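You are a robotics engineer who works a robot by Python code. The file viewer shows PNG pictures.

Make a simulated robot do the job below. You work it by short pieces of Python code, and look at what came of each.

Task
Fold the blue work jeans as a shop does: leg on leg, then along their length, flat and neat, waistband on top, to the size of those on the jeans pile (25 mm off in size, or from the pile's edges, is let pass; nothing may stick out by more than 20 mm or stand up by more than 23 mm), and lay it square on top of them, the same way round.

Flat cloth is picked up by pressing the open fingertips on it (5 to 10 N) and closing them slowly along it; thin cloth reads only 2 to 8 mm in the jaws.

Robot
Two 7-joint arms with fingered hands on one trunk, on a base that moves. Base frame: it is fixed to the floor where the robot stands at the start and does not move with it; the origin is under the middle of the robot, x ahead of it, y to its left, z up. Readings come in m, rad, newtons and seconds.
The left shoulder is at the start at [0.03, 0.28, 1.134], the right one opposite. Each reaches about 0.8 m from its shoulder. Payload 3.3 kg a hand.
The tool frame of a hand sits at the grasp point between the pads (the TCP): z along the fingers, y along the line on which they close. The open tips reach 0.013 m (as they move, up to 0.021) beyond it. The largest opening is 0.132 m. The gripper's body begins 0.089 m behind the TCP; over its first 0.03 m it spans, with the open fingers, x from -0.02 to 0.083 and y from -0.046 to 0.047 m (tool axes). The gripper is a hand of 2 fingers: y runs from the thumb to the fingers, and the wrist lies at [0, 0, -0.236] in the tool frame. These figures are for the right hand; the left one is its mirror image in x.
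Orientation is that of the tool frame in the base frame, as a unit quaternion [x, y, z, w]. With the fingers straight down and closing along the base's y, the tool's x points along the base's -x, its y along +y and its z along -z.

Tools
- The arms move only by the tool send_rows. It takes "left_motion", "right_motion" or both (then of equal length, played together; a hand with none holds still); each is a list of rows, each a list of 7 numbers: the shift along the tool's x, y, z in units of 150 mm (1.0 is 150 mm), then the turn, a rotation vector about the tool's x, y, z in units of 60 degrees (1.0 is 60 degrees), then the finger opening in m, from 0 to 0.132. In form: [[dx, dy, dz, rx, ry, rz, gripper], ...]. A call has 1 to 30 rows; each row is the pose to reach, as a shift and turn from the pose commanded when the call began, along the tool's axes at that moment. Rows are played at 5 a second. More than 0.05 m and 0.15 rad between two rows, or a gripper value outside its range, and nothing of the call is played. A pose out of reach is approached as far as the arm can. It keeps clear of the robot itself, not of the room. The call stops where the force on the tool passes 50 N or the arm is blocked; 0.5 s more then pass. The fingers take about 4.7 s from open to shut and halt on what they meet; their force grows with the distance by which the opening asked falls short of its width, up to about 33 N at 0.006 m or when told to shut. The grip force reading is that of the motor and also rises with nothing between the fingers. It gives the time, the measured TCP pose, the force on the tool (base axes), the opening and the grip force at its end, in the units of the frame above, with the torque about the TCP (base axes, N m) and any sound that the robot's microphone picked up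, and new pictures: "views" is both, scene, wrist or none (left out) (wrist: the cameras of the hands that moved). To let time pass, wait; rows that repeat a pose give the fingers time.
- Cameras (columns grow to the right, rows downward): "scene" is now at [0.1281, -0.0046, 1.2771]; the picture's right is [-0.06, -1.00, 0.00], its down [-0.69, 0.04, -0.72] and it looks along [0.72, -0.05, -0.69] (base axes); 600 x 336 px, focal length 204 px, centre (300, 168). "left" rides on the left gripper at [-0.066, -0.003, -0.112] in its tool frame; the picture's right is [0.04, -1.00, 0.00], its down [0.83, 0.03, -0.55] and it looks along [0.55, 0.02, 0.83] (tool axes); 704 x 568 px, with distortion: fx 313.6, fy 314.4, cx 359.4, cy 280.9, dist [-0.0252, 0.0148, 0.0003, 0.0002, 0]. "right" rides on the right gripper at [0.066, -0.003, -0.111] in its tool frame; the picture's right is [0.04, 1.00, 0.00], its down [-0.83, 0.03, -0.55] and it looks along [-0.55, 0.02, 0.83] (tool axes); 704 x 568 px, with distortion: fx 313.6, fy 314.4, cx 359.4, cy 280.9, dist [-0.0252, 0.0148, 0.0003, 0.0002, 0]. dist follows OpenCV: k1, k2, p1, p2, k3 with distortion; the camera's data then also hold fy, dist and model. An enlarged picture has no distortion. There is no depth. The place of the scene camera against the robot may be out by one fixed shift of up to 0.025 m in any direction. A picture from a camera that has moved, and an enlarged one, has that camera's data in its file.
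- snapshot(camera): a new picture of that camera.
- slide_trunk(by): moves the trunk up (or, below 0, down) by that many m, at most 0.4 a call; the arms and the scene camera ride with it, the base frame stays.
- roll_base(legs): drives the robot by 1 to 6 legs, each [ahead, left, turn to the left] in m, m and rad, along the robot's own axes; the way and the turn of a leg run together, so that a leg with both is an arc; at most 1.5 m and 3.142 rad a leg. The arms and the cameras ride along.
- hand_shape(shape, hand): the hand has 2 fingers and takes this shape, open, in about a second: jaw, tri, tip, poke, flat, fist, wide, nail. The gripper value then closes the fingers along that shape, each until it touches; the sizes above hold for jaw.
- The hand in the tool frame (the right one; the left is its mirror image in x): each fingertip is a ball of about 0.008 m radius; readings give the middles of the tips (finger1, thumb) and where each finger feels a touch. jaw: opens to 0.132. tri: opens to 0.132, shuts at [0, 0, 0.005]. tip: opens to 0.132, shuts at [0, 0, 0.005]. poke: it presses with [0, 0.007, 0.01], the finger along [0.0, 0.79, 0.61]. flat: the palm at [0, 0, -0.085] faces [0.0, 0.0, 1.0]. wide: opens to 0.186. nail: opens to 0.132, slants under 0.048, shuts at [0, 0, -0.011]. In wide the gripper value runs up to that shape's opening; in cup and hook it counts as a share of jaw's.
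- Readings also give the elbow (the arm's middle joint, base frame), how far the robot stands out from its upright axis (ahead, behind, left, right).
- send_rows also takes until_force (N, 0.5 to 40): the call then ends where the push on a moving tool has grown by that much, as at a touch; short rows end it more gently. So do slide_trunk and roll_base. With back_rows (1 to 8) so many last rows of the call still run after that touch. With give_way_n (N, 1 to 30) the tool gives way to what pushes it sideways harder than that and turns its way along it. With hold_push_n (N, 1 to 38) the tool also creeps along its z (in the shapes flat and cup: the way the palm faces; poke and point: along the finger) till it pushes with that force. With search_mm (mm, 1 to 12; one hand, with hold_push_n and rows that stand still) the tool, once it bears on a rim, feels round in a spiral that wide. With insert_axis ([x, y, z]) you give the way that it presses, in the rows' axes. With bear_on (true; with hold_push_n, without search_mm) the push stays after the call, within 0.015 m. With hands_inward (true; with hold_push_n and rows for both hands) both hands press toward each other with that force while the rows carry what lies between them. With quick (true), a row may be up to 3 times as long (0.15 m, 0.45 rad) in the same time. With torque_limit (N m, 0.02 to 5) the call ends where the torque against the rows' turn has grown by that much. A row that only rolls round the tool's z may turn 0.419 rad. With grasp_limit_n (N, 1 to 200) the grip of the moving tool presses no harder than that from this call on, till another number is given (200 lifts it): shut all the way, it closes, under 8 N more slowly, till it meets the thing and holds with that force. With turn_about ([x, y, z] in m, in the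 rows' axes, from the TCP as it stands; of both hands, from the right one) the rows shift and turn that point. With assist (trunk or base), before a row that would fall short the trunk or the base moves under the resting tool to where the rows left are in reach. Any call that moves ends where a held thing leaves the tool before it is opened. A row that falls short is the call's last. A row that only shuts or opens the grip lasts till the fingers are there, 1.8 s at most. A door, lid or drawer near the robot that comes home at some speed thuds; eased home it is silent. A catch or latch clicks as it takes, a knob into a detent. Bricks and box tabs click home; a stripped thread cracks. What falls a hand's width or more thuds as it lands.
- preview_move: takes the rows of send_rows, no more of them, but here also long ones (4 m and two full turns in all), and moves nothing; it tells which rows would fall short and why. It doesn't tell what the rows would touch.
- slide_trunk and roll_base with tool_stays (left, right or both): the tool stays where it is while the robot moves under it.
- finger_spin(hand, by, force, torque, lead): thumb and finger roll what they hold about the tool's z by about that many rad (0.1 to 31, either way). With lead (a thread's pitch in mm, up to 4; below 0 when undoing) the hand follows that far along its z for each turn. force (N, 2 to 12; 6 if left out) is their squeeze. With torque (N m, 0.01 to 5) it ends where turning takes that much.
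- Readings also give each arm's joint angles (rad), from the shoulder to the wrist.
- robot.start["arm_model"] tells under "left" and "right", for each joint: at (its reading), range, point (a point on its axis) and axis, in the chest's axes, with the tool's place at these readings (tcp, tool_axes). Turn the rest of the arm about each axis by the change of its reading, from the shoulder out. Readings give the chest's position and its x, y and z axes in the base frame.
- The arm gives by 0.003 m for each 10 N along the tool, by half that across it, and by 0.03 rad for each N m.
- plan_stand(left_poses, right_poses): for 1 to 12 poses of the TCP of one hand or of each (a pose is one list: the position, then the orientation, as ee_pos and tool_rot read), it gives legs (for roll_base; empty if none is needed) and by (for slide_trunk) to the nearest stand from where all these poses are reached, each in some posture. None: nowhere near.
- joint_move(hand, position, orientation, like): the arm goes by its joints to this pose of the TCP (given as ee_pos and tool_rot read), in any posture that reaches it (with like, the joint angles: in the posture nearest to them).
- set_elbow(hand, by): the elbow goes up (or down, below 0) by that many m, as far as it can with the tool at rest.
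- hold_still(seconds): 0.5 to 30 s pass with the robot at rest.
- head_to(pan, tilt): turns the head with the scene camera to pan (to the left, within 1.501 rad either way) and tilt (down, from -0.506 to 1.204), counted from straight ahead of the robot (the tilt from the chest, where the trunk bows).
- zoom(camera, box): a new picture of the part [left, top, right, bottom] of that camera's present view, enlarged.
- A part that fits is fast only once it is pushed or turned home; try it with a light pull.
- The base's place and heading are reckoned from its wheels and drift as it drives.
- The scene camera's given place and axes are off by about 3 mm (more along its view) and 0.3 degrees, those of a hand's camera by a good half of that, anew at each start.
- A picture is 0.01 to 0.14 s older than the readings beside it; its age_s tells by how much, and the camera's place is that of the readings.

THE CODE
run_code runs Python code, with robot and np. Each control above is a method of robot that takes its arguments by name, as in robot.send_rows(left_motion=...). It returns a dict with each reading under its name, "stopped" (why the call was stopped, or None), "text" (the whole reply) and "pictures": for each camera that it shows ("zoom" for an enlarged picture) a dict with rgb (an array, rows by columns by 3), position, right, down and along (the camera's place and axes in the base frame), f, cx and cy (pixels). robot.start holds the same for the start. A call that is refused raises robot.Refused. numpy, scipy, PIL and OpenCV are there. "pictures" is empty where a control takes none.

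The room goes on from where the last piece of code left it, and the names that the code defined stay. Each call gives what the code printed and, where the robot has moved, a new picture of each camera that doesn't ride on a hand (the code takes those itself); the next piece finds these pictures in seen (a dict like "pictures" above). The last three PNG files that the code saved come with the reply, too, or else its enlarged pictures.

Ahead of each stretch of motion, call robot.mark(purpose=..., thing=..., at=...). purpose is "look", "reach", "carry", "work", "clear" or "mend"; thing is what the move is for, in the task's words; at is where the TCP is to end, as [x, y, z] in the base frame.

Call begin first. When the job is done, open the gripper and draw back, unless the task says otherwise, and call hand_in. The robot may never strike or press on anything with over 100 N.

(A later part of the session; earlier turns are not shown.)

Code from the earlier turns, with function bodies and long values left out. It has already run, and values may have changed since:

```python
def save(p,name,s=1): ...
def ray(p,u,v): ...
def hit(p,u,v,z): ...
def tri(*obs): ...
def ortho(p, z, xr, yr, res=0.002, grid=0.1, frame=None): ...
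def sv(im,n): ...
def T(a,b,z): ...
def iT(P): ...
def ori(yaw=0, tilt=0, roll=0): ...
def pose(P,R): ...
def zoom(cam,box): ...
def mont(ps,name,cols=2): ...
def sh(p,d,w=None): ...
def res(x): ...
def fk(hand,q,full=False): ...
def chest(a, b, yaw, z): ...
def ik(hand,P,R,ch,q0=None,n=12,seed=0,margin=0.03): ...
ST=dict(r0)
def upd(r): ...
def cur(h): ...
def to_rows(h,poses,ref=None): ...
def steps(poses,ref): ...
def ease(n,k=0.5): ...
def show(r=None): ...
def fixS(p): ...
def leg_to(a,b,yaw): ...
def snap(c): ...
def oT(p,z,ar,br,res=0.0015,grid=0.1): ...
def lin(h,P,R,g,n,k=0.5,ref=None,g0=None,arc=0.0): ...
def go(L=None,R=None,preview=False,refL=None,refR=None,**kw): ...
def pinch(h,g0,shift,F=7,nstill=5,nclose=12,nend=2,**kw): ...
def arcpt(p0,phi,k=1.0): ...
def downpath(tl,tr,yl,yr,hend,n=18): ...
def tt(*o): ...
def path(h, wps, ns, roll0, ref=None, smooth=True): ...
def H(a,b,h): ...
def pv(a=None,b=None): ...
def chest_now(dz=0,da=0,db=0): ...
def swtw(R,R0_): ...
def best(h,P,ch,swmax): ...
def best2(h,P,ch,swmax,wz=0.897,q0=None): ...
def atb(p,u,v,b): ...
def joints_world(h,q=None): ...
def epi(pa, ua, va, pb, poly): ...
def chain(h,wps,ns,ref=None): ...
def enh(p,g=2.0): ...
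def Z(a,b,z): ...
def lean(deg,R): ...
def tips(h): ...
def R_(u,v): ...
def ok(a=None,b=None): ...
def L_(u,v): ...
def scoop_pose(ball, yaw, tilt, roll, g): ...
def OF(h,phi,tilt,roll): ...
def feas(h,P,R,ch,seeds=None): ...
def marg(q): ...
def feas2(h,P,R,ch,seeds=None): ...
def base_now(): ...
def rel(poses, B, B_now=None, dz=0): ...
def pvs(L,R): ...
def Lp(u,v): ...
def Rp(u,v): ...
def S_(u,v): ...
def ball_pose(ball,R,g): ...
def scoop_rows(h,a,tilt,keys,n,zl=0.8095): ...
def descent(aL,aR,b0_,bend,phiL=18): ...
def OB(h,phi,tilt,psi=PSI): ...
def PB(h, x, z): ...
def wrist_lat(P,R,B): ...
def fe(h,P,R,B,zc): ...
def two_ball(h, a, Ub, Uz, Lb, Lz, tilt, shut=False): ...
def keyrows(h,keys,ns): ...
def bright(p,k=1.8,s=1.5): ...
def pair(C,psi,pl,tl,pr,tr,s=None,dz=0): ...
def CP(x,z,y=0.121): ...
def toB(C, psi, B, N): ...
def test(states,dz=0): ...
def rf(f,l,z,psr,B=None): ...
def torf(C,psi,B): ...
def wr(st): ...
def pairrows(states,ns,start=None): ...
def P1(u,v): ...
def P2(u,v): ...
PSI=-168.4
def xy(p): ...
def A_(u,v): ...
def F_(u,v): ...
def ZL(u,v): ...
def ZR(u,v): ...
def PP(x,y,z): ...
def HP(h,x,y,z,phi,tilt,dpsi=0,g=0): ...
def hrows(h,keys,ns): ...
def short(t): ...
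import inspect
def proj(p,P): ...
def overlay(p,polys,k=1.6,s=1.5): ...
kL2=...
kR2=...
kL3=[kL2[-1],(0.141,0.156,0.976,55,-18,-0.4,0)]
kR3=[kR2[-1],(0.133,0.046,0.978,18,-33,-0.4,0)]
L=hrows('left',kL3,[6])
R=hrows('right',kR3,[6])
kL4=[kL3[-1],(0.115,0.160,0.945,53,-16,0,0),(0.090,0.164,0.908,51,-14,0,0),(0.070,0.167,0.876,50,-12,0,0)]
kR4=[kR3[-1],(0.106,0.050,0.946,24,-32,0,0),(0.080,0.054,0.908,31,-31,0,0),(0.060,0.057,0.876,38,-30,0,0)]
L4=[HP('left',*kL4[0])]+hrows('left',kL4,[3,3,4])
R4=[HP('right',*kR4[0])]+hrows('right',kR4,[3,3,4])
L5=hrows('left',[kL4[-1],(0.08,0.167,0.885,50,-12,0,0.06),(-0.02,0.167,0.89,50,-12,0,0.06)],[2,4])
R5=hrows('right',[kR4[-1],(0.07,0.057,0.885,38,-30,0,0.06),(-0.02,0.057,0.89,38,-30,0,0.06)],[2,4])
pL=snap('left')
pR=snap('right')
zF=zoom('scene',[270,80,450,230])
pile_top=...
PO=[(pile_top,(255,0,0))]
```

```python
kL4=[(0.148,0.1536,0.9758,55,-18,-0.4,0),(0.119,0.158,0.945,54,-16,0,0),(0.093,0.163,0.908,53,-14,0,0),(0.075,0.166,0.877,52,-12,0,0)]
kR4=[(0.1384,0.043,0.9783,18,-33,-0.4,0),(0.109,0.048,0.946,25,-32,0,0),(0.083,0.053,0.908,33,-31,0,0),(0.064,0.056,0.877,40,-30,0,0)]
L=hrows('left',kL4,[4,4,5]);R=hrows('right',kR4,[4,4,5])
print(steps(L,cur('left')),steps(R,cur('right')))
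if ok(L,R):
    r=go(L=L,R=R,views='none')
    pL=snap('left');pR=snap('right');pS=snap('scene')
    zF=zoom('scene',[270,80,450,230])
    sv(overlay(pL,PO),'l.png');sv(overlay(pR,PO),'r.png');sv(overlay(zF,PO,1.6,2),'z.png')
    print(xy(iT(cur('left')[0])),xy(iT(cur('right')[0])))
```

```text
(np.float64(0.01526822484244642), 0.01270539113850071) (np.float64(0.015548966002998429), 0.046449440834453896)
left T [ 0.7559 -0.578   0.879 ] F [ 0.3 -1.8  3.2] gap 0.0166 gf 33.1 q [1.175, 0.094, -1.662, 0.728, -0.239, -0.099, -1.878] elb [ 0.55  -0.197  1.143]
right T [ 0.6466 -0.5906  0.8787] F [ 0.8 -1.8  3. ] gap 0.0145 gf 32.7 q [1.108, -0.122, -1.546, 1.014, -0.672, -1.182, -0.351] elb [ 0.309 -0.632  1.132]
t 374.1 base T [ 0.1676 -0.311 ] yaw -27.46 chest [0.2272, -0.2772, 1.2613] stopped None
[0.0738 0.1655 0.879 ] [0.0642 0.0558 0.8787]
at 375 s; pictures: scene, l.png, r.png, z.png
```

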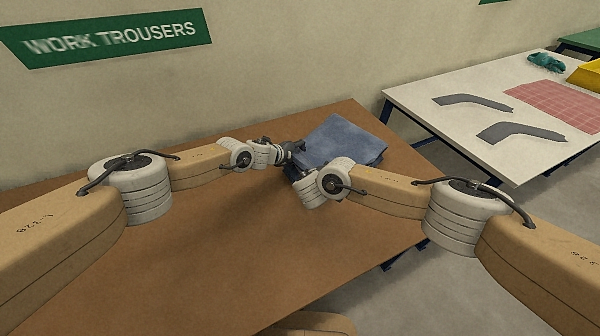

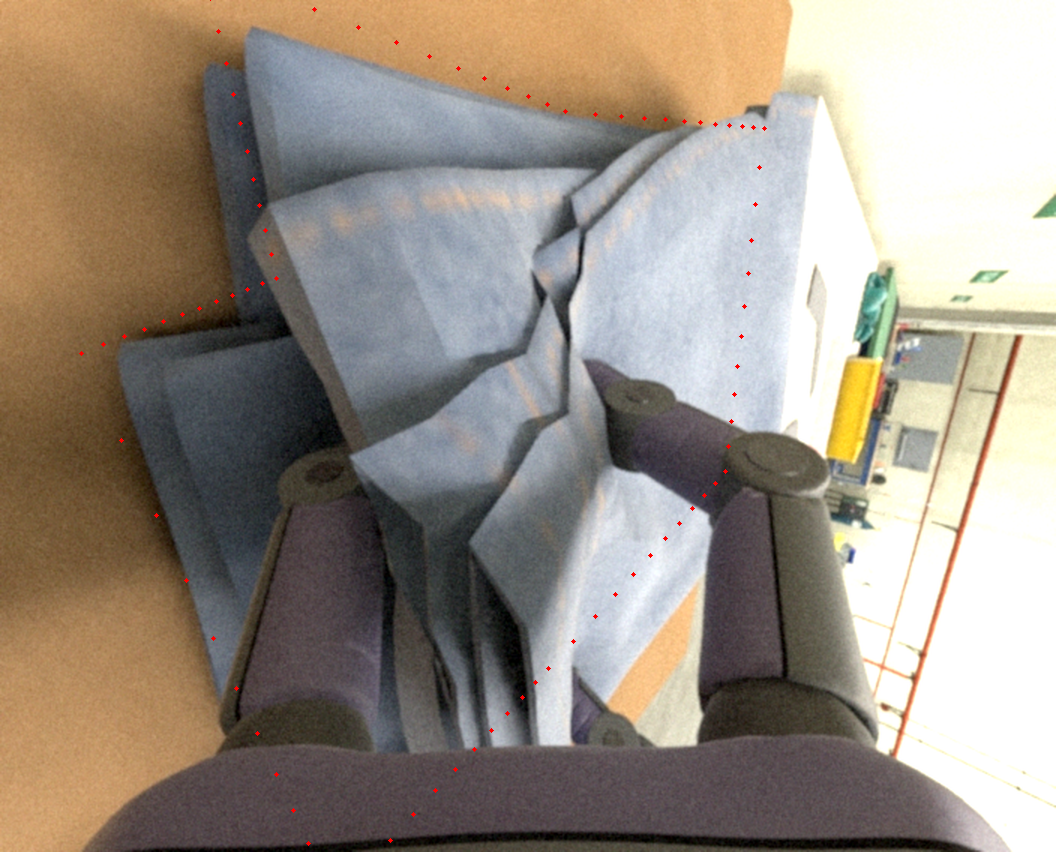

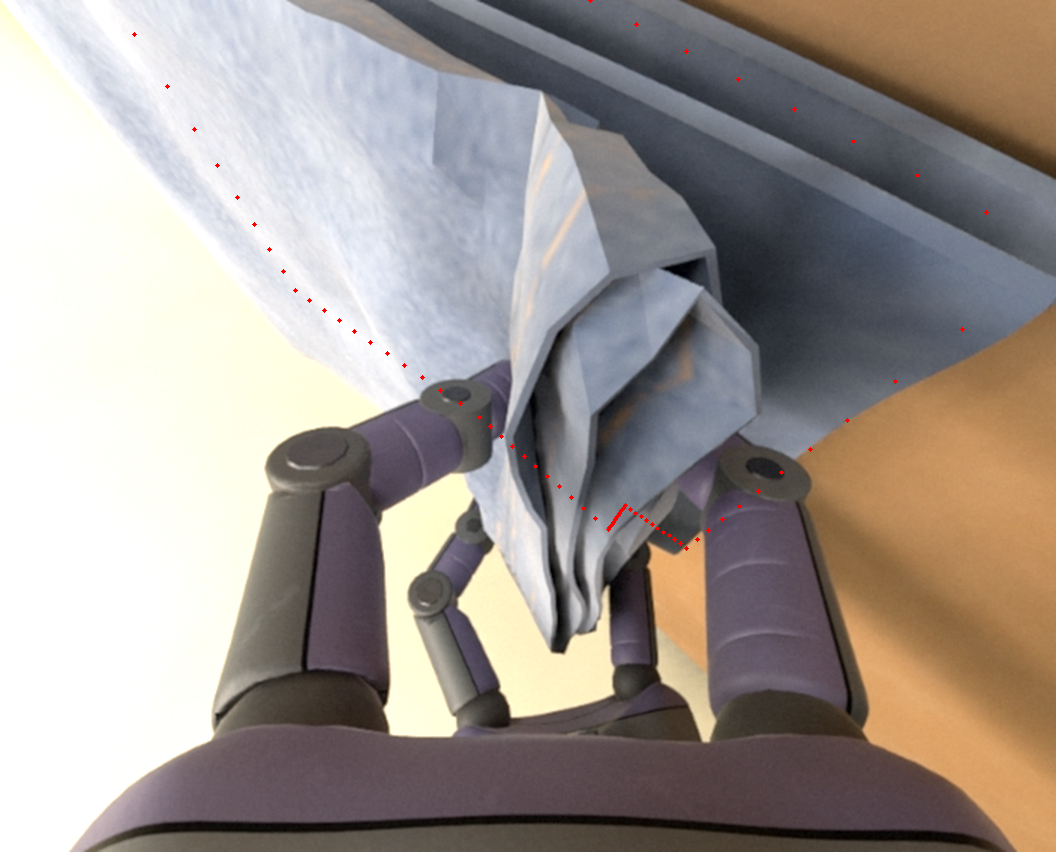

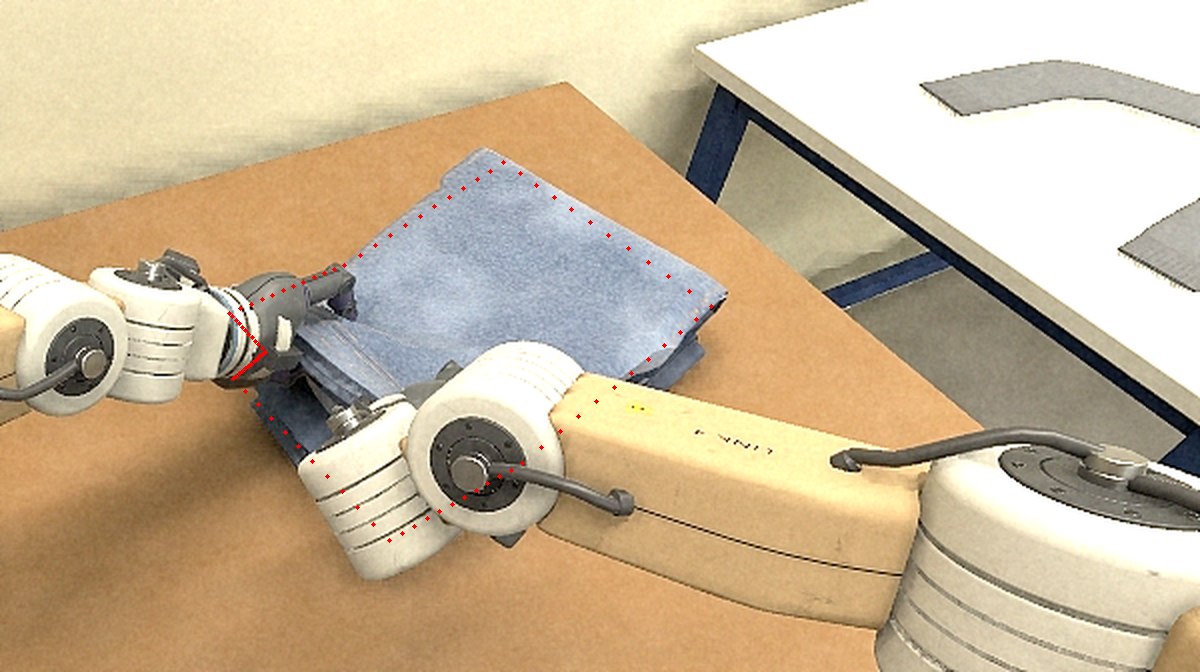

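```python
print('fold far');print(xy(tt(Lp(820,97),Rp(300,350))),xy(tt(Lp(820,97),F_(485,148))),xy(tt(Lp(820,97),Rp(300,350),F_(485,148))))
for z in (0.87,0.88,0.89):
    print(z,'near',xy(iT(hit(*F_(727,296),z))),'mid',xy(iT(hit(*F_(610,218),z))),'far',xy(iT(hit(*F_(485,148),z))))
print('pile bottom near right',xy(iT(hit(*F_(704,354),0.806))))
for z in (0.815,0.825,0.835):
  print(z,'pile L',[xy(iT(hit(*Lp(*uv),z))) for uv in[(253,28),(208,64),(120,343),(166,376)]],'R',[xy(iT(hit(*Rp(*uv),z))) for uv in[(1056,285),(1056,178),(680,0),(480,0),(678,552)]])
print([xy(t) for t in tips('left')],[xy(t) for t in tips('right')])
print(r['text'][:2500])
sv(bright(zoom('scene',[330,85,400,170]),1.6,1.5),'z.png')
```

```text
fold far
[ 0.9093 -0.7914  0.8879] [0.0034 0.0034]
[ 0.9132 -0.8106  0.8838] [0.0053 0.0053]
[ 0.9098 -0.8     0.8862] [0.0043 0.008  0.0096]
[0.3137 0.2728 0.8879] [0.3333 0.2727 0.8838] [0.3222 0.2716 0.8862]
0.87 near [ 0.364 -0.001  0.87 ] mid [0.3623 0.1293 0.87  ] far [0.3444 0.2795 0.87  ]
0.88 near [ 0.3526 -0.0061  0.88  ] mid [0.3509 0.1217 0.88  ] far [0.3333 0.2691 0.88  ]
0.89 near [ 0.3411 -0.0112  0.89  ] mid [0.3395 0.1142 0.89  ] far [0.3222 0.2586 0.89  ]
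pile bottom near right [ 0.3592 -0.0053  0.806 ]
0.815 pile L [array([0.0467, 0.257 , 0.815 ]), array([0.0344, 0.2472, 0.815 ]), array([0.0011, 0.1883, 0.815 ]), array([0.0073, 0.179 , 0.815 ])] R [array([-0.0095,  0.0079,  0.815 ]), array([ 0.0051, -0.0068,  0.815 ]), array([ 0.0822, -0.0086,  0.815 ]), array([0.1431, 0.0092, 0.815 ]), array([-0.0141,  0.2596,  0.815 ])]
0.825 pile L [array([0.0418, 0.2534, 0.825 ]), array([0.0304, 0.2443, 0.825 ]), array([-5.000e-04,  1.895e-01,  8.250e-01]), array([0.0052, 0.1809, 0.825 ])] R [array([-0.0065,  0.0021,  0.825 ]), array([ 0.0068, -0.0112,  0.825 ]), array([ 0.077 , -0.0129,  0.825 ]), array([0.1326, 0.0033, 0.825 ]), array([-0.0107,  0.2315,  0.825 ])]
0.835 pile L [array([0.0369, 0.2497, 0.835 ]), array([0.0264, 0.2414, 0.835 ]), array([-0.0022,  0.1908,  0.835 ]), array([0.0032, 0.1828, 0.835 ])] R [array([-0.0035, -0.0036,  0.835 ]), array([ 0.0085, -0.0157,  0.835 ]), array([ 0.0719, -0.0172,  0.835 ]), array([ 0.1221, -0.0026,  0.835 ]), array([-0.0073,  0.2034,  0.835 ])]
[array([0.0704, 0.166 , 0.8712]), array([0.0849, 0.1656, 0.8896])] [array([0.0557, 0.0583, 0.8661]), array([0.0731, 0.0567, 0.8842])]
t: 374.1
left_ee_pos: [0.8516, -0.4246, 0.879]
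left_tool_rot: [-0.22, 0.866, -0.412, 0.178]
left_force: [0.3, -1.8, 3.2]
left_wrist_torque: [0.02, -0.04, 0.1]
left_finger_gap: 0.0166
left_finger_force: 33.1
left_shape: jaw
left_fingertips: [[-0.0001, 0.0082, 0.0022], [0.0004, -0.0152, 0.0024]]
left_touch: [[0.0021, 0.0341, -0.0055], -]
left_joint angles: [1.175, 0.094, -1.662, 0.728, -0.239, -0.099, -1.878]
left_elbow: [0.577, -0.089, 1.143]
right_ee_pos: [0.7466, -0.4577, 0.8787]
right_tool_rot: [-0.265, 0.871, -0.278, 0.306]
right_force: [0.8, -1.8, 3.0]
right_wrist_torque: [-0.14, 0.1, -0.12]
right_finger_gap: 0.0145
right_finger_force: 32.7
right_shape: jaw
right_fingertips: [[-0.0001, 0.0146, 0.0048], [0.0001, -0.0104, 0.0018]]
right_joint angles: [1.108, -0.122, -1.546, 1.014, -0.672, -1.182, -0.351]
right_elbow: [0.423, -0.562, 1.132]
left joints allow a turn about the tool's z of: [1.92, -3.84]
right joints allow a turn about the tool's z of: [2.618, -1.396]
trunk travel left (down, up): [-0.543, 0.218]
robot x, y, heading: [0.2234, -0.2737, -0.289]
stands out: [0.67, 0.31, 0.35, 0.34]
chest position: [0.2272, -0.2772, 1.2613]
chest axes: [[0.9587, -0.2841, -0.0159], [0.2841, 0.9588, 0.0], [0.0152, -0.0045, 0.9999]]
head pan, tilt: [0.058, 0.848]
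at 379 s; pictures: z.png
```

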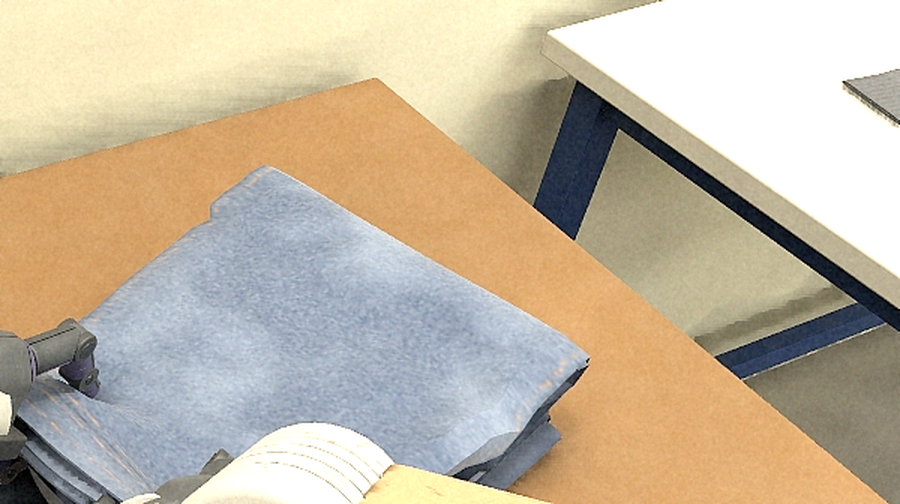

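```python
for z in (0.845,0.86,0.875,0.89):
    print(z,'L far edge',[xy(iT(hit(*Lp(*uv),z)))[:2] for uv in[(250,240),(270,203),(400,170),(500,168),(590,170),(680,128),(765,113)]])
for z in (0.845,0.86,0.875,0.89):
    print(z,'R near edge',[xy(iT(hit(*Rp(*uv),z)))[:2] for uv in[(290,0),(370,0),(440,72),(541,91),(620,133),(712,250)]])
print(xy(tt(Lp(765,113),(zF,441/2,175/2))))
z1=zoom('scene',[280,140,340,190]);z2=zoom('scene',[335,140,395,190])
sv(bright(z1,2,1.5),'z1.png');sv(bright(z2,2,1.5),'z2.png')
```

```text
0.845 L far edge [array([0.0222, 0.2085]), array([0.0278, 0.2155]), array([0.062 , 0.2239]), array([0.1  , 0.227]), array([0.1519, 0.2301]), array([0.2354, 0.2548]), array([0.3809, 0.2822])]
0.86 L far edge [array([0.0162, 0.2081]), array([0.0211, 0.2142]), array([0.0506, 0.2215]), array([0.0834, 0.2242]), array([0.1283, 0.2268]), array([0.2005, 0.2482]), array([0.3262, 0.2719])]
0.875 L far edge [array([0.0102, 0.2078]), array([0.0143, 0.213 ]), array([0.0392, 0.2191]), array([0.0669, 0.2214]), array([0.1047, 0.2236]), array([0.1655, 0.2416]), array([0.2714, 0.2616])]
0.89 L far edge [array([0.0042, 0.2075]), array([0.0076, 0.2117]), array([0.0278, 0.2167]), array([0.0503, 0.2185]), array([0.0811, 0.2203]), array([0.1306, 0.235 ]), array([0.2167, 0.2512])]
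0.845 R near edge [array([0.1937, 0.0156]), array([0.1515, 0.0032]), array([0.1278, 0.0108]), array([0.0943, 0.0023]), array([0.0729, 0.002 ]), array([0.0454, 0.0148])]
0.86 R near edge [array([0.1629, 0.0024]), array([ 0.1284, -0.0077]), array([ 0.109 , -0.0015]), array([ 0.0816, -0.0084]), array([ 0.0641, -0.0087]), array([0.0416, 0.0018])]
0.875 R near edge [array([ 0.1322, -0.0108]), array([ 0.1053, -0.0187]), array([ 0.0903, -0.0138]), array([ 0.0689, -0.0192]), array([ 0.0553, -0.0194]), array([ 0.0378, -0.0112])]
0.89 R near edge [array([ 0.1015, -0.0239]), array([ 0.0823, -0.0296]), array([ 0.0715, -0.0261]), array([ 0.0562, -0.03  ]), array([ 0.0465, -0.0301]), array([ 0.034 , -0.0243])]
[ 0.8912 -0.7533  0.8757] [0.0014 0.0014]
[0.2727 0.2627 0.8757]
at 382 s; pictures: z1.png, z2.png
```

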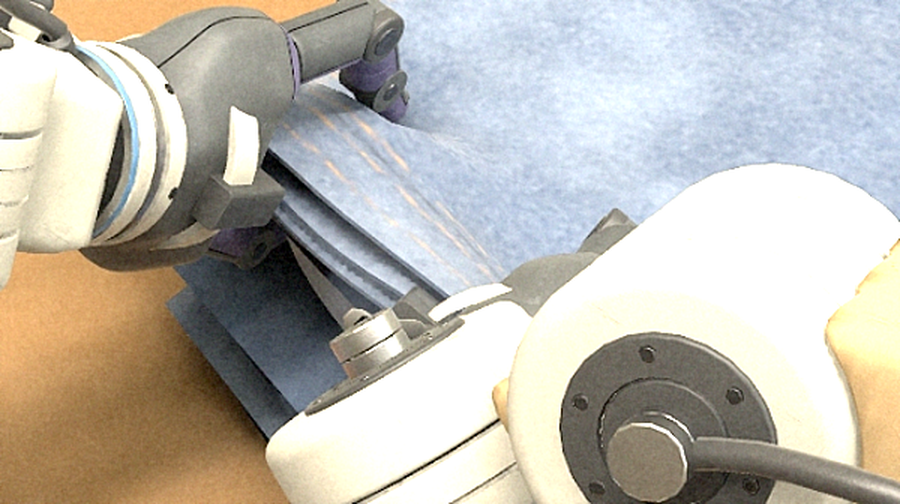

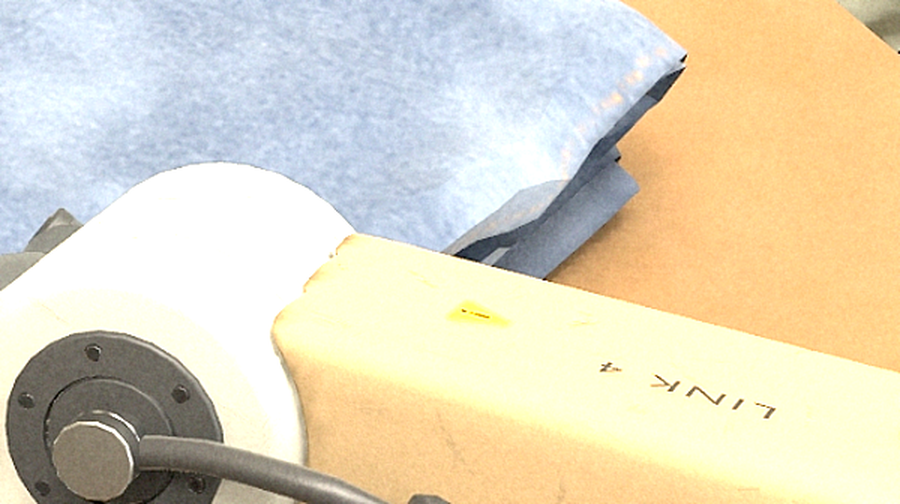

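```python
kL5=[kL4[-1],(0.0755,0.170,0.883,52,-12,-0.7,0),(0.079,0.187,0.882,52,-12,-4,0)]
kR5=[kR4[-1],(0.0635,0.060,0.883,40,-30,-0.7,0),(0.0605,0.0775,0.882,40,-30,-4,0)]
L=hrows('left',kL5,[2,5]);R=hrows('right',kR5,[2,5])
print(steps(L,cur('left')),steps(R,cur('right')))
if ok(L,R):
    r=go(L=L,R=R,views='none')
    pL=snap('left');pR=snap('right');pS=snap('scene')
    zF=zoom('scene',[270,80,450,230])
    pile_top=[(-0.003,-0.01,0.847),(0.125,-0.015,0.845),(0.362,0.005,0.85),(0.362,0.265,0.85),(0.15,0.243,0.845),(0.032,0.247,0.845),(0.03,0.19,0.845),(-0.002,0.18,0.848),(-0.003,-0.01,0.847)]
    PO=[(pile_top,(255,0,0))]
    sv(overlay(pL,PO),'l.png');sv(overlay(pR,PO),'r.png');sv(overlay(zF,PO,1.6,2),'z.png')
    print(xy(iT(cur('left')[0])),xy(iT(cur('right')[0])))
```

```text
(np.float64(0.004290724893390024), 0.014290947490778172) (np.float64(0.004393574402595057), 0.014290947490778125)
left T [ 0.779  -0.5788  0.8804] F [-1.9 -0.7 -0.9] gap 0.0168 gf 32.9 q [1.218, -0.122, -2.342, 0.234, 0.037, 0.33, -1.29] elb [ 0.519 -0.242  1.142]
right T [ 0.6667 -0.5814  0.8812] F [-0.1  0.2  1.9] gap 0.0131 gf 33.4 q [1.026, -0.237, -1.408, 0.81, -0.346, -1.223, -0.737] elb [ 0.309 -0.595  1.121]
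t 386.3 base T [ 0.1676 -0.311 ] yaw -27.46 chest [0.2273, -0.2769, 1.2619] stopped None
[0.0792 0.1879 0.8804] [0.0591 0.0774 0.8812]
at 388 s; pictures: scene, l.png, r.png, z.png
```

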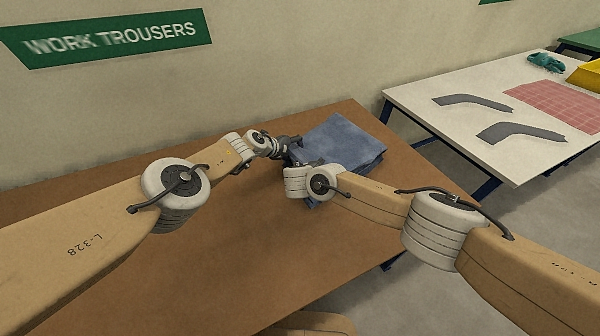

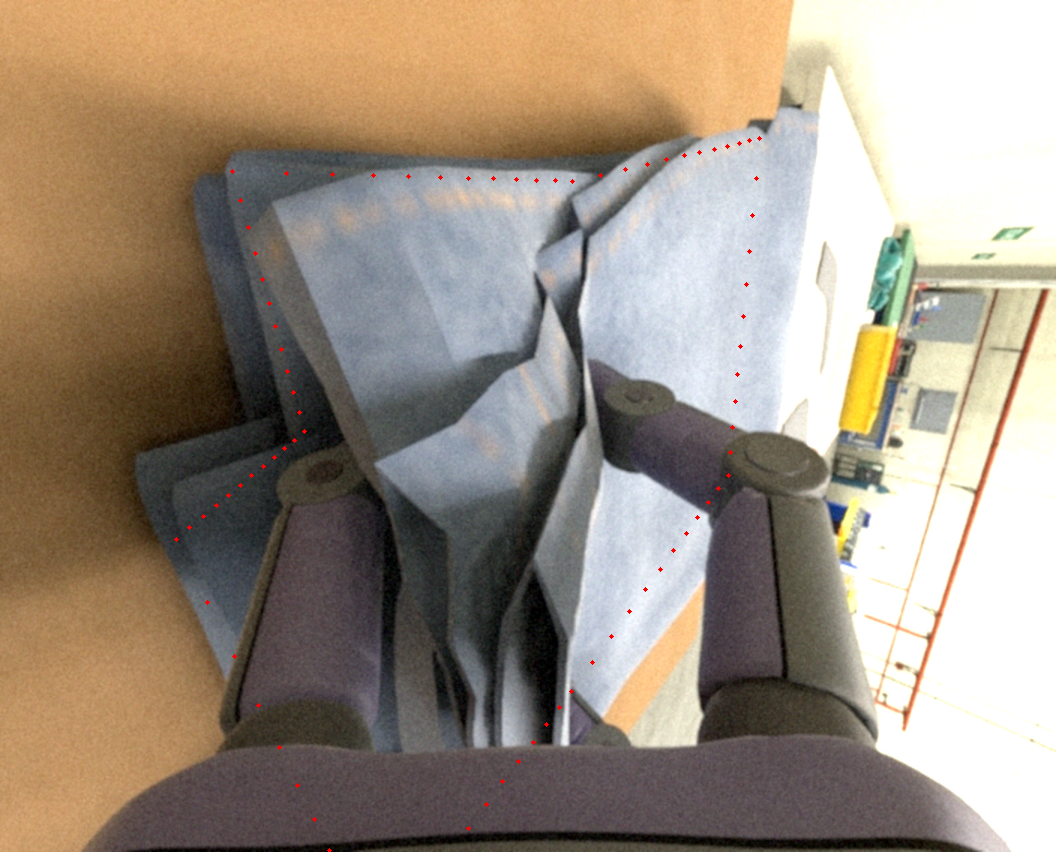

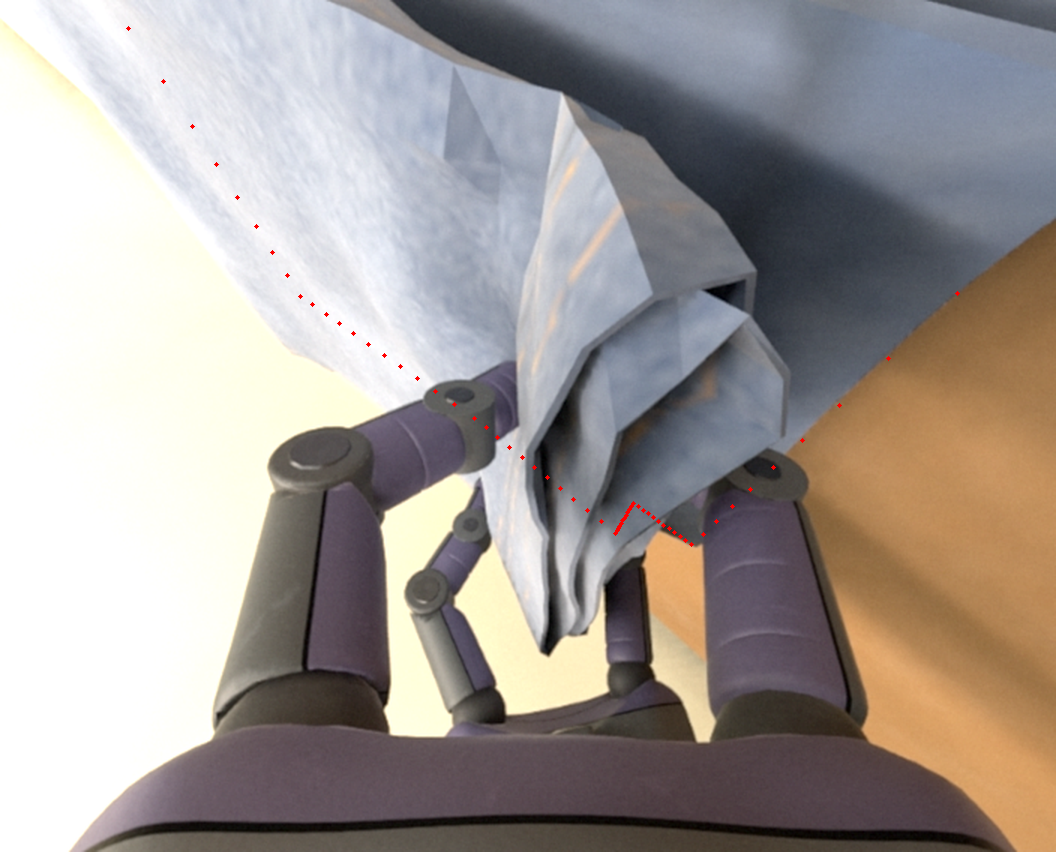

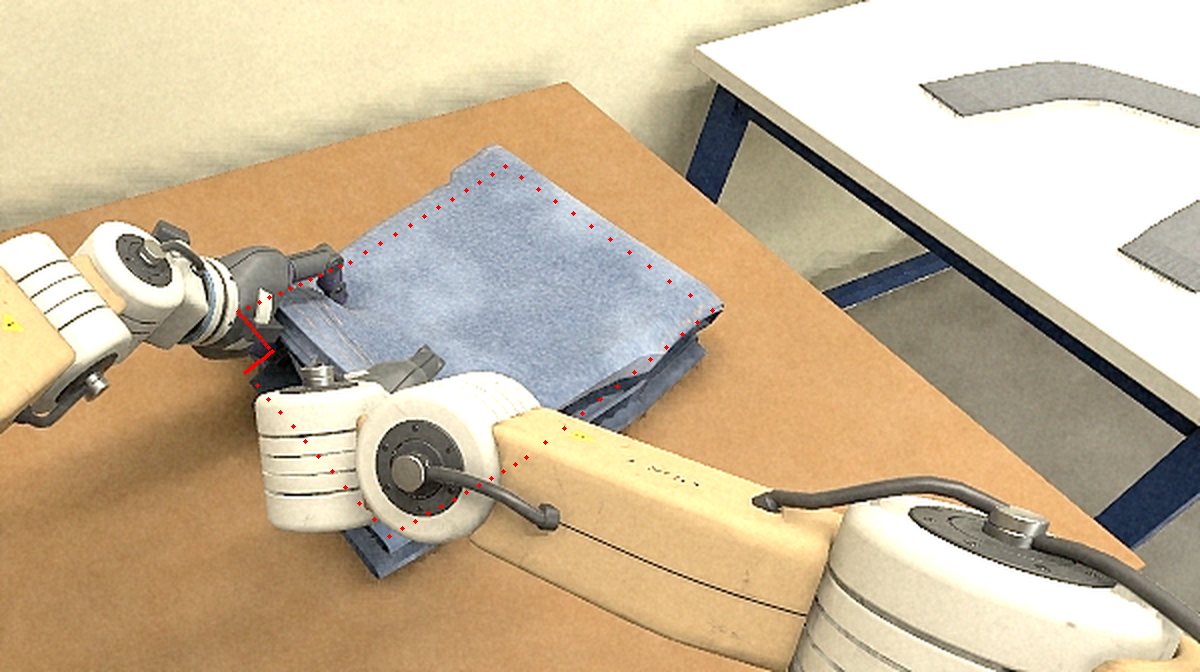

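```python
for z in (0.875,0.885):
    print(z,'near',xy(iT(hit(*F_(724,307),z))),'far',xy(iT(hit(*F_(497,145),z))))
print([xy(t) for t in tips('left')],[xy(t) for t in tips('right')])
def tip_pose(h,x,y,z,phi,tilt,dpsi,g,which='upper'):
    R=OB(h,phi,tilt,PSI+dpsi);s=g/2+0.008
    c=[R.apply([0,s,0.004]),R.apply([0,-s,0.004])]
    xs=[xy(iT(PP(0,0,0.9)+k))[0] for k in c]
    k=c[int(np.argmax(xs))] if which=='upper' else c[int(np.argmin(xs))]
    return (PP(x,y,z)-k,R,g)
def balls(p):
    s=p[2]/2+0.008
    return [xy(iT(p[0]+p[1].apply([0,q*s,0.004]))) for q in(1,-1)]
from scipy.interpolate import PchipInterpolator
gs=np.array([0.013,0.035,0.06,0.09,0.108])
K=np.array([(0.0695,0.0775,0.888,40),(0.074,0.0775,0.886,30),(0.078,0.0775,0.881,16.5),(0.08,0.0775,0.877,9),(0.08,0.0775,0.875,7)])
f=PchipInterpolator(gs,K)
R=[tip_pose('right',*f(g),-30,-4,g) for g in np.linspace(0.013,0.108,20)[1:]]
for p in R[::3]: print(round(p[2],3),balls(p))
print(steps(R,cur('right')),pvs(None,R))
```

```text
0.875 near [ 0.3459 -0.0099  0.875 ] far [0.3522 0.2722 0.875 ]
0.885 near [ 0.3347 -0.0149  0.885 ] far [0.3408 0.2618 0.885 ]
[array([0.075 , 0.1886, 0.8723]), array([0.0897, 0.1879, 0.8901])] [array([0.0512, 0.0815, 0.8677]), array([0.0658, 0.0766, 0.8861])]
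0.018 [array([0.0438, 0.0794, 0.8669]), array([0.0706, 0.0775, 0.8877])]
0.033 [array([0.0317, 0.0804, 0.861 ]), array([0.0736, 0.0775, 0.8862])]
0.048 [array([0.0174, 0.0816, 0.859 ]), array([0.0763, 0.0775, 0.8835])]
0.063 [array([0.0023, 0.0828, 0.8594]), array([0.0783, 0.0775, 0.8805])]
0.078 [array([-0.0124,  0.0839,  0.8601]), array([0.0796, 0.0775, 0.8785])]
0.093 [array([-0.0275,  0.085 ,  0.8604]), array([0.08  , 0.0775, 0.8766])]
0.108 [array([-0.0428,  0.0861,  0.8599]), array([0.08  , 0.0775, 0.875 ])]
(np.float64(0.004402432885385727), 0.052807573420790406) every row is in reach
at 388 s; pictures: scene
```

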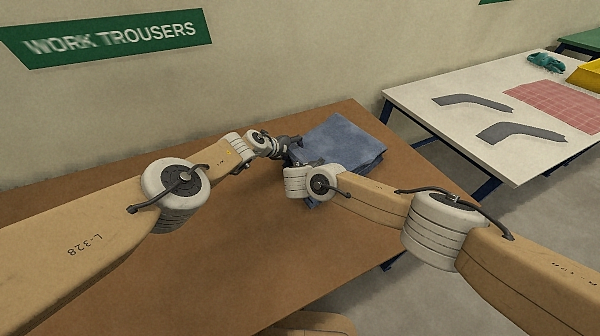

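```python
z1=zoom('scene',[290,140,350,185])
sv(bright(z1,2,2),'z1.png')
def crop(p,box,k=1.6,s=4):
    im=bright(p,k,s);return im[int(box[1]*s/1.5):int(box[3]*s/1.5),int(box[0]*s/1.5):int(box[2]*s/1.5)]
sv(crop(pL,(330,400,680,760),1.8,4),'l.png');sv(crop(pR,(440,380,740,700),1.3,4),'r.png')
for a in[(537,565),(375,465),(565,640),(445,530)]:
    for b in[(546,655),(575,633),(598,625)]:
        X,e=tri(Lp(*a),Rp(*b));print(a,b,xy(iT(X)),round(e[0],4))
```

```text
(537, 565) (546, 655) [0.0203 0.1945 0.9252] 0.0016
(537, 565) (575, 633) [0.021  0.1874 0.9154] 0.0083
(537, 565) (598, 625) [0.0194 0.1837 0.9102] 0.0132
(375, 465) (546, 655) [0.0141 0.2128 0.9204] 0.0064
(375, 465) (575, 633) [0.0146 0.2071 0.9073] 0.0008
(375, 465) (598, 625) [0.0129 0.2039 0.9001] 0.0039
(565, 640) (546, 655) [0.0206 0.1819 0.9267] 0.003
(565, 640) (575, 633) [0.0213 0.1733 0.9178] 0.0094
(565, 640) (598, 625) [0.0199 0.1689 0.9131] 0.014
(445, 530) (546, 655) [0.0165 0.2022 0.9217] 0.0035
(445, 530) (575, 633) [0.0172 0.1951 0.9102] 0.0024
(445, 530) (598, 625) [0.0157 0.1913 0.9039] 0.0072
at 388 s; pictures: z1.png, l.png, r.png
```

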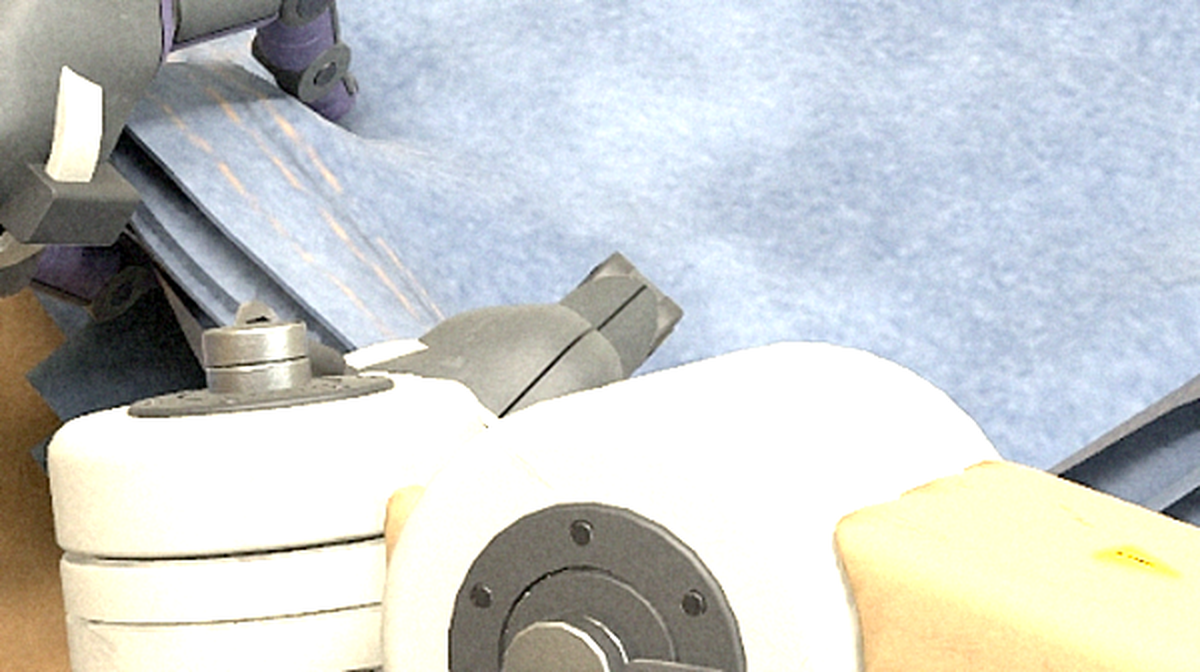

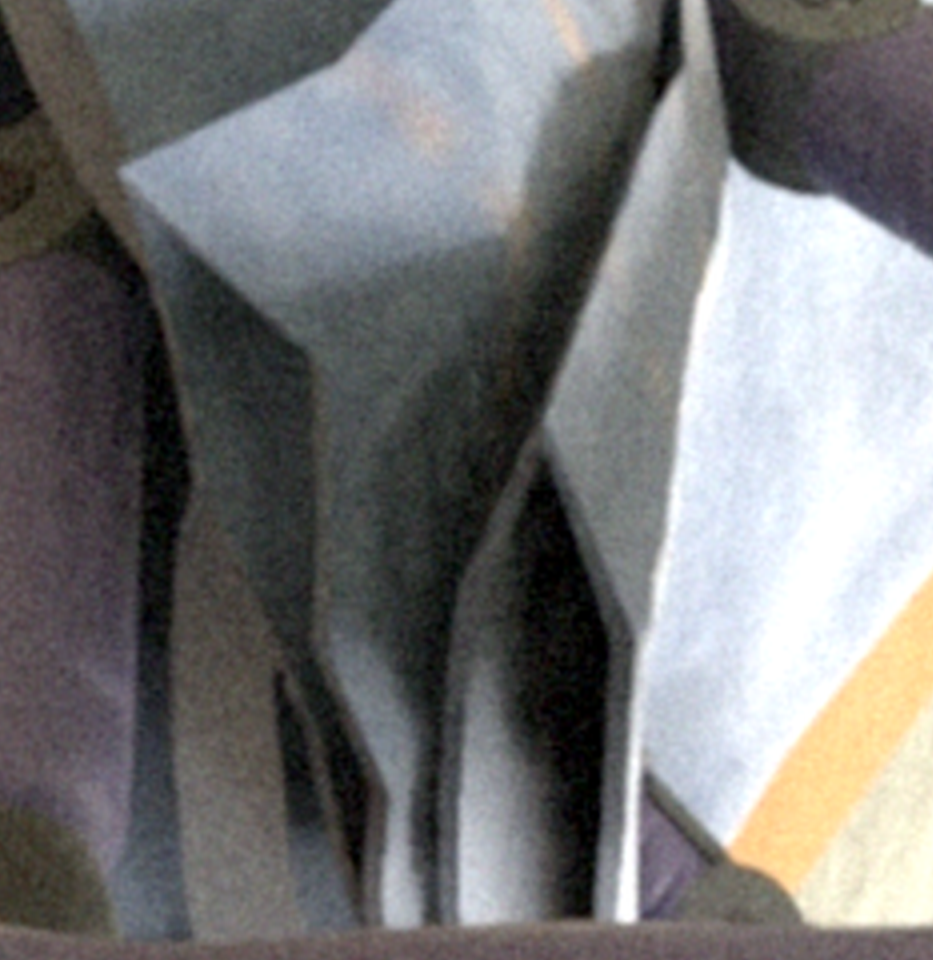

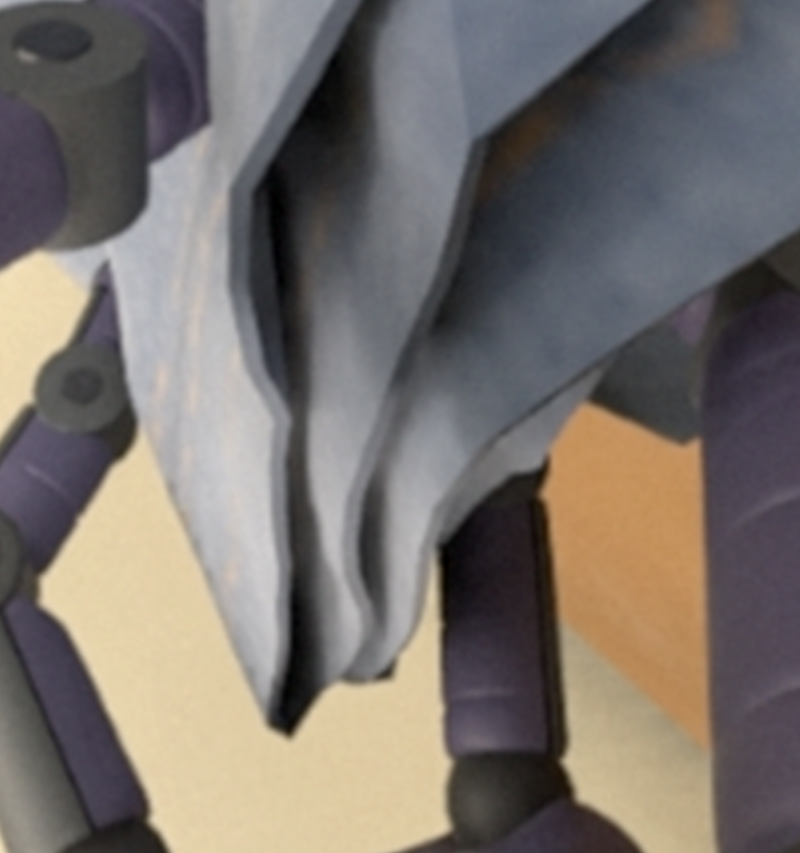

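```python
dx=0.007
kL6=(0.079+dx,0.187,0.881,52,-12,-4,0);kR6=(0.0605+dx,0.0775,0.882,40,-30,-4,0)
La=hrows('left',[kL5[-1],kL6],[3]);Ra=hrows('right',[kR5[-1],kR6],[3])
K2=K.copy();K2[:,0]+=dx-0.002;f=PchipInterpolator(gs,K2)
Rb=[tip_pose('right',*f(g),-30,-4,g) for g in np.linspace(0.013,0.108,20)[1:]]
L=La+[La[-1]]*len(Rb);R=Ra+Rb
print(steps(L,cur('left')),steps(R,cur('right')),pvs(L,R))
```

```text
(np.float64(0.0029462782549439077), 0.0072817855500652215) (np.float64(0.00784807713491029), 0.052807573420790406) left hand would fall short: row 2, 3, 4, 5, 6, 7, 8, 9, 10, 11, 12, 13, 14, 15, 16, 17, 18, 19, 20, 21, 22 (row 2: the arm is stretched; short by 0.004 m and 0.0 rad; the last pose is in reach with the trunk moved by -0.15 m; with assist the robot looks for a place from which the rows are in reach)
at 388 s; pictures: scene
```

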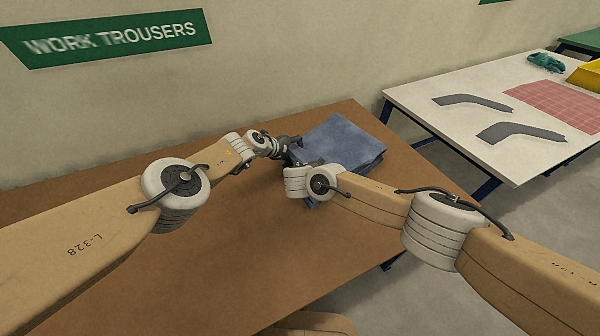

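```python
kL6=(0.079+dx,0.187,0.881,52,-15.5,-4,0)
La=hrows('left',[kL5[-1],kL6],[3]);L=La+[La[-1]]*len(Rb)
print(steps(L,cur('left')))
if ok(L,R):
    robot.mark(purpose='clear',thing='folded blue work jeans',at=[float(v) for v in R[-1][0]])
    r=go(L=L,R=R,views='none')
    pL=snap('left');pR=snap('right');pS=snap('scene')
    zF=zoom('scene',[270,80,450,230])
    sv(overlay(pL,PO),'l.png');sv(overlay(pR,PO),'r.png');sv(overlay(zF,PO,1.6,2),'z.png')
    print([xy(t) for t in tips('left')],[xy(t) for t in tips('right')],ST.get('right_touch'))
```

```text
(np.float64(0.0029462782549439077), 0.025452718258250667)
left T [ 0.7798 -0.5855  0.8802] F [-0.7  1.2  0.4] gap 0.0166 gf 33.3 q [1.19, -0.147, -2.061, 0.209, -0.098, 0.253, -1.581] elb [ 0.511 -0.251  1.141]
right T [ 0.6624 -0.5453  0.872 ] F [1.  2.2 5.2] gap 0.1092 gf 0.1 q [0.904, -0.162, -0.813, 0.899, -0.634, -1.044, -0.757] elb [ 0.293 -0.619  1.099]
t 392.8 base T [ 0.1676 -0.311 ] yaw -27.46 chest [0.227, -0.2763, 1.2616] stopped None
[array([0.0818, 0.1881, 0.8721]), array([0.0963, 0.1875, 0.8901])] [array([-0.0369,  0.0872,  0.8593]), array([0.0891, 0.0783, 0.878 ])] [[-0.0054, 0.0299, 0.0149], None]
at 394 s; pictures: scene, l.png, r.png, z.png
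```

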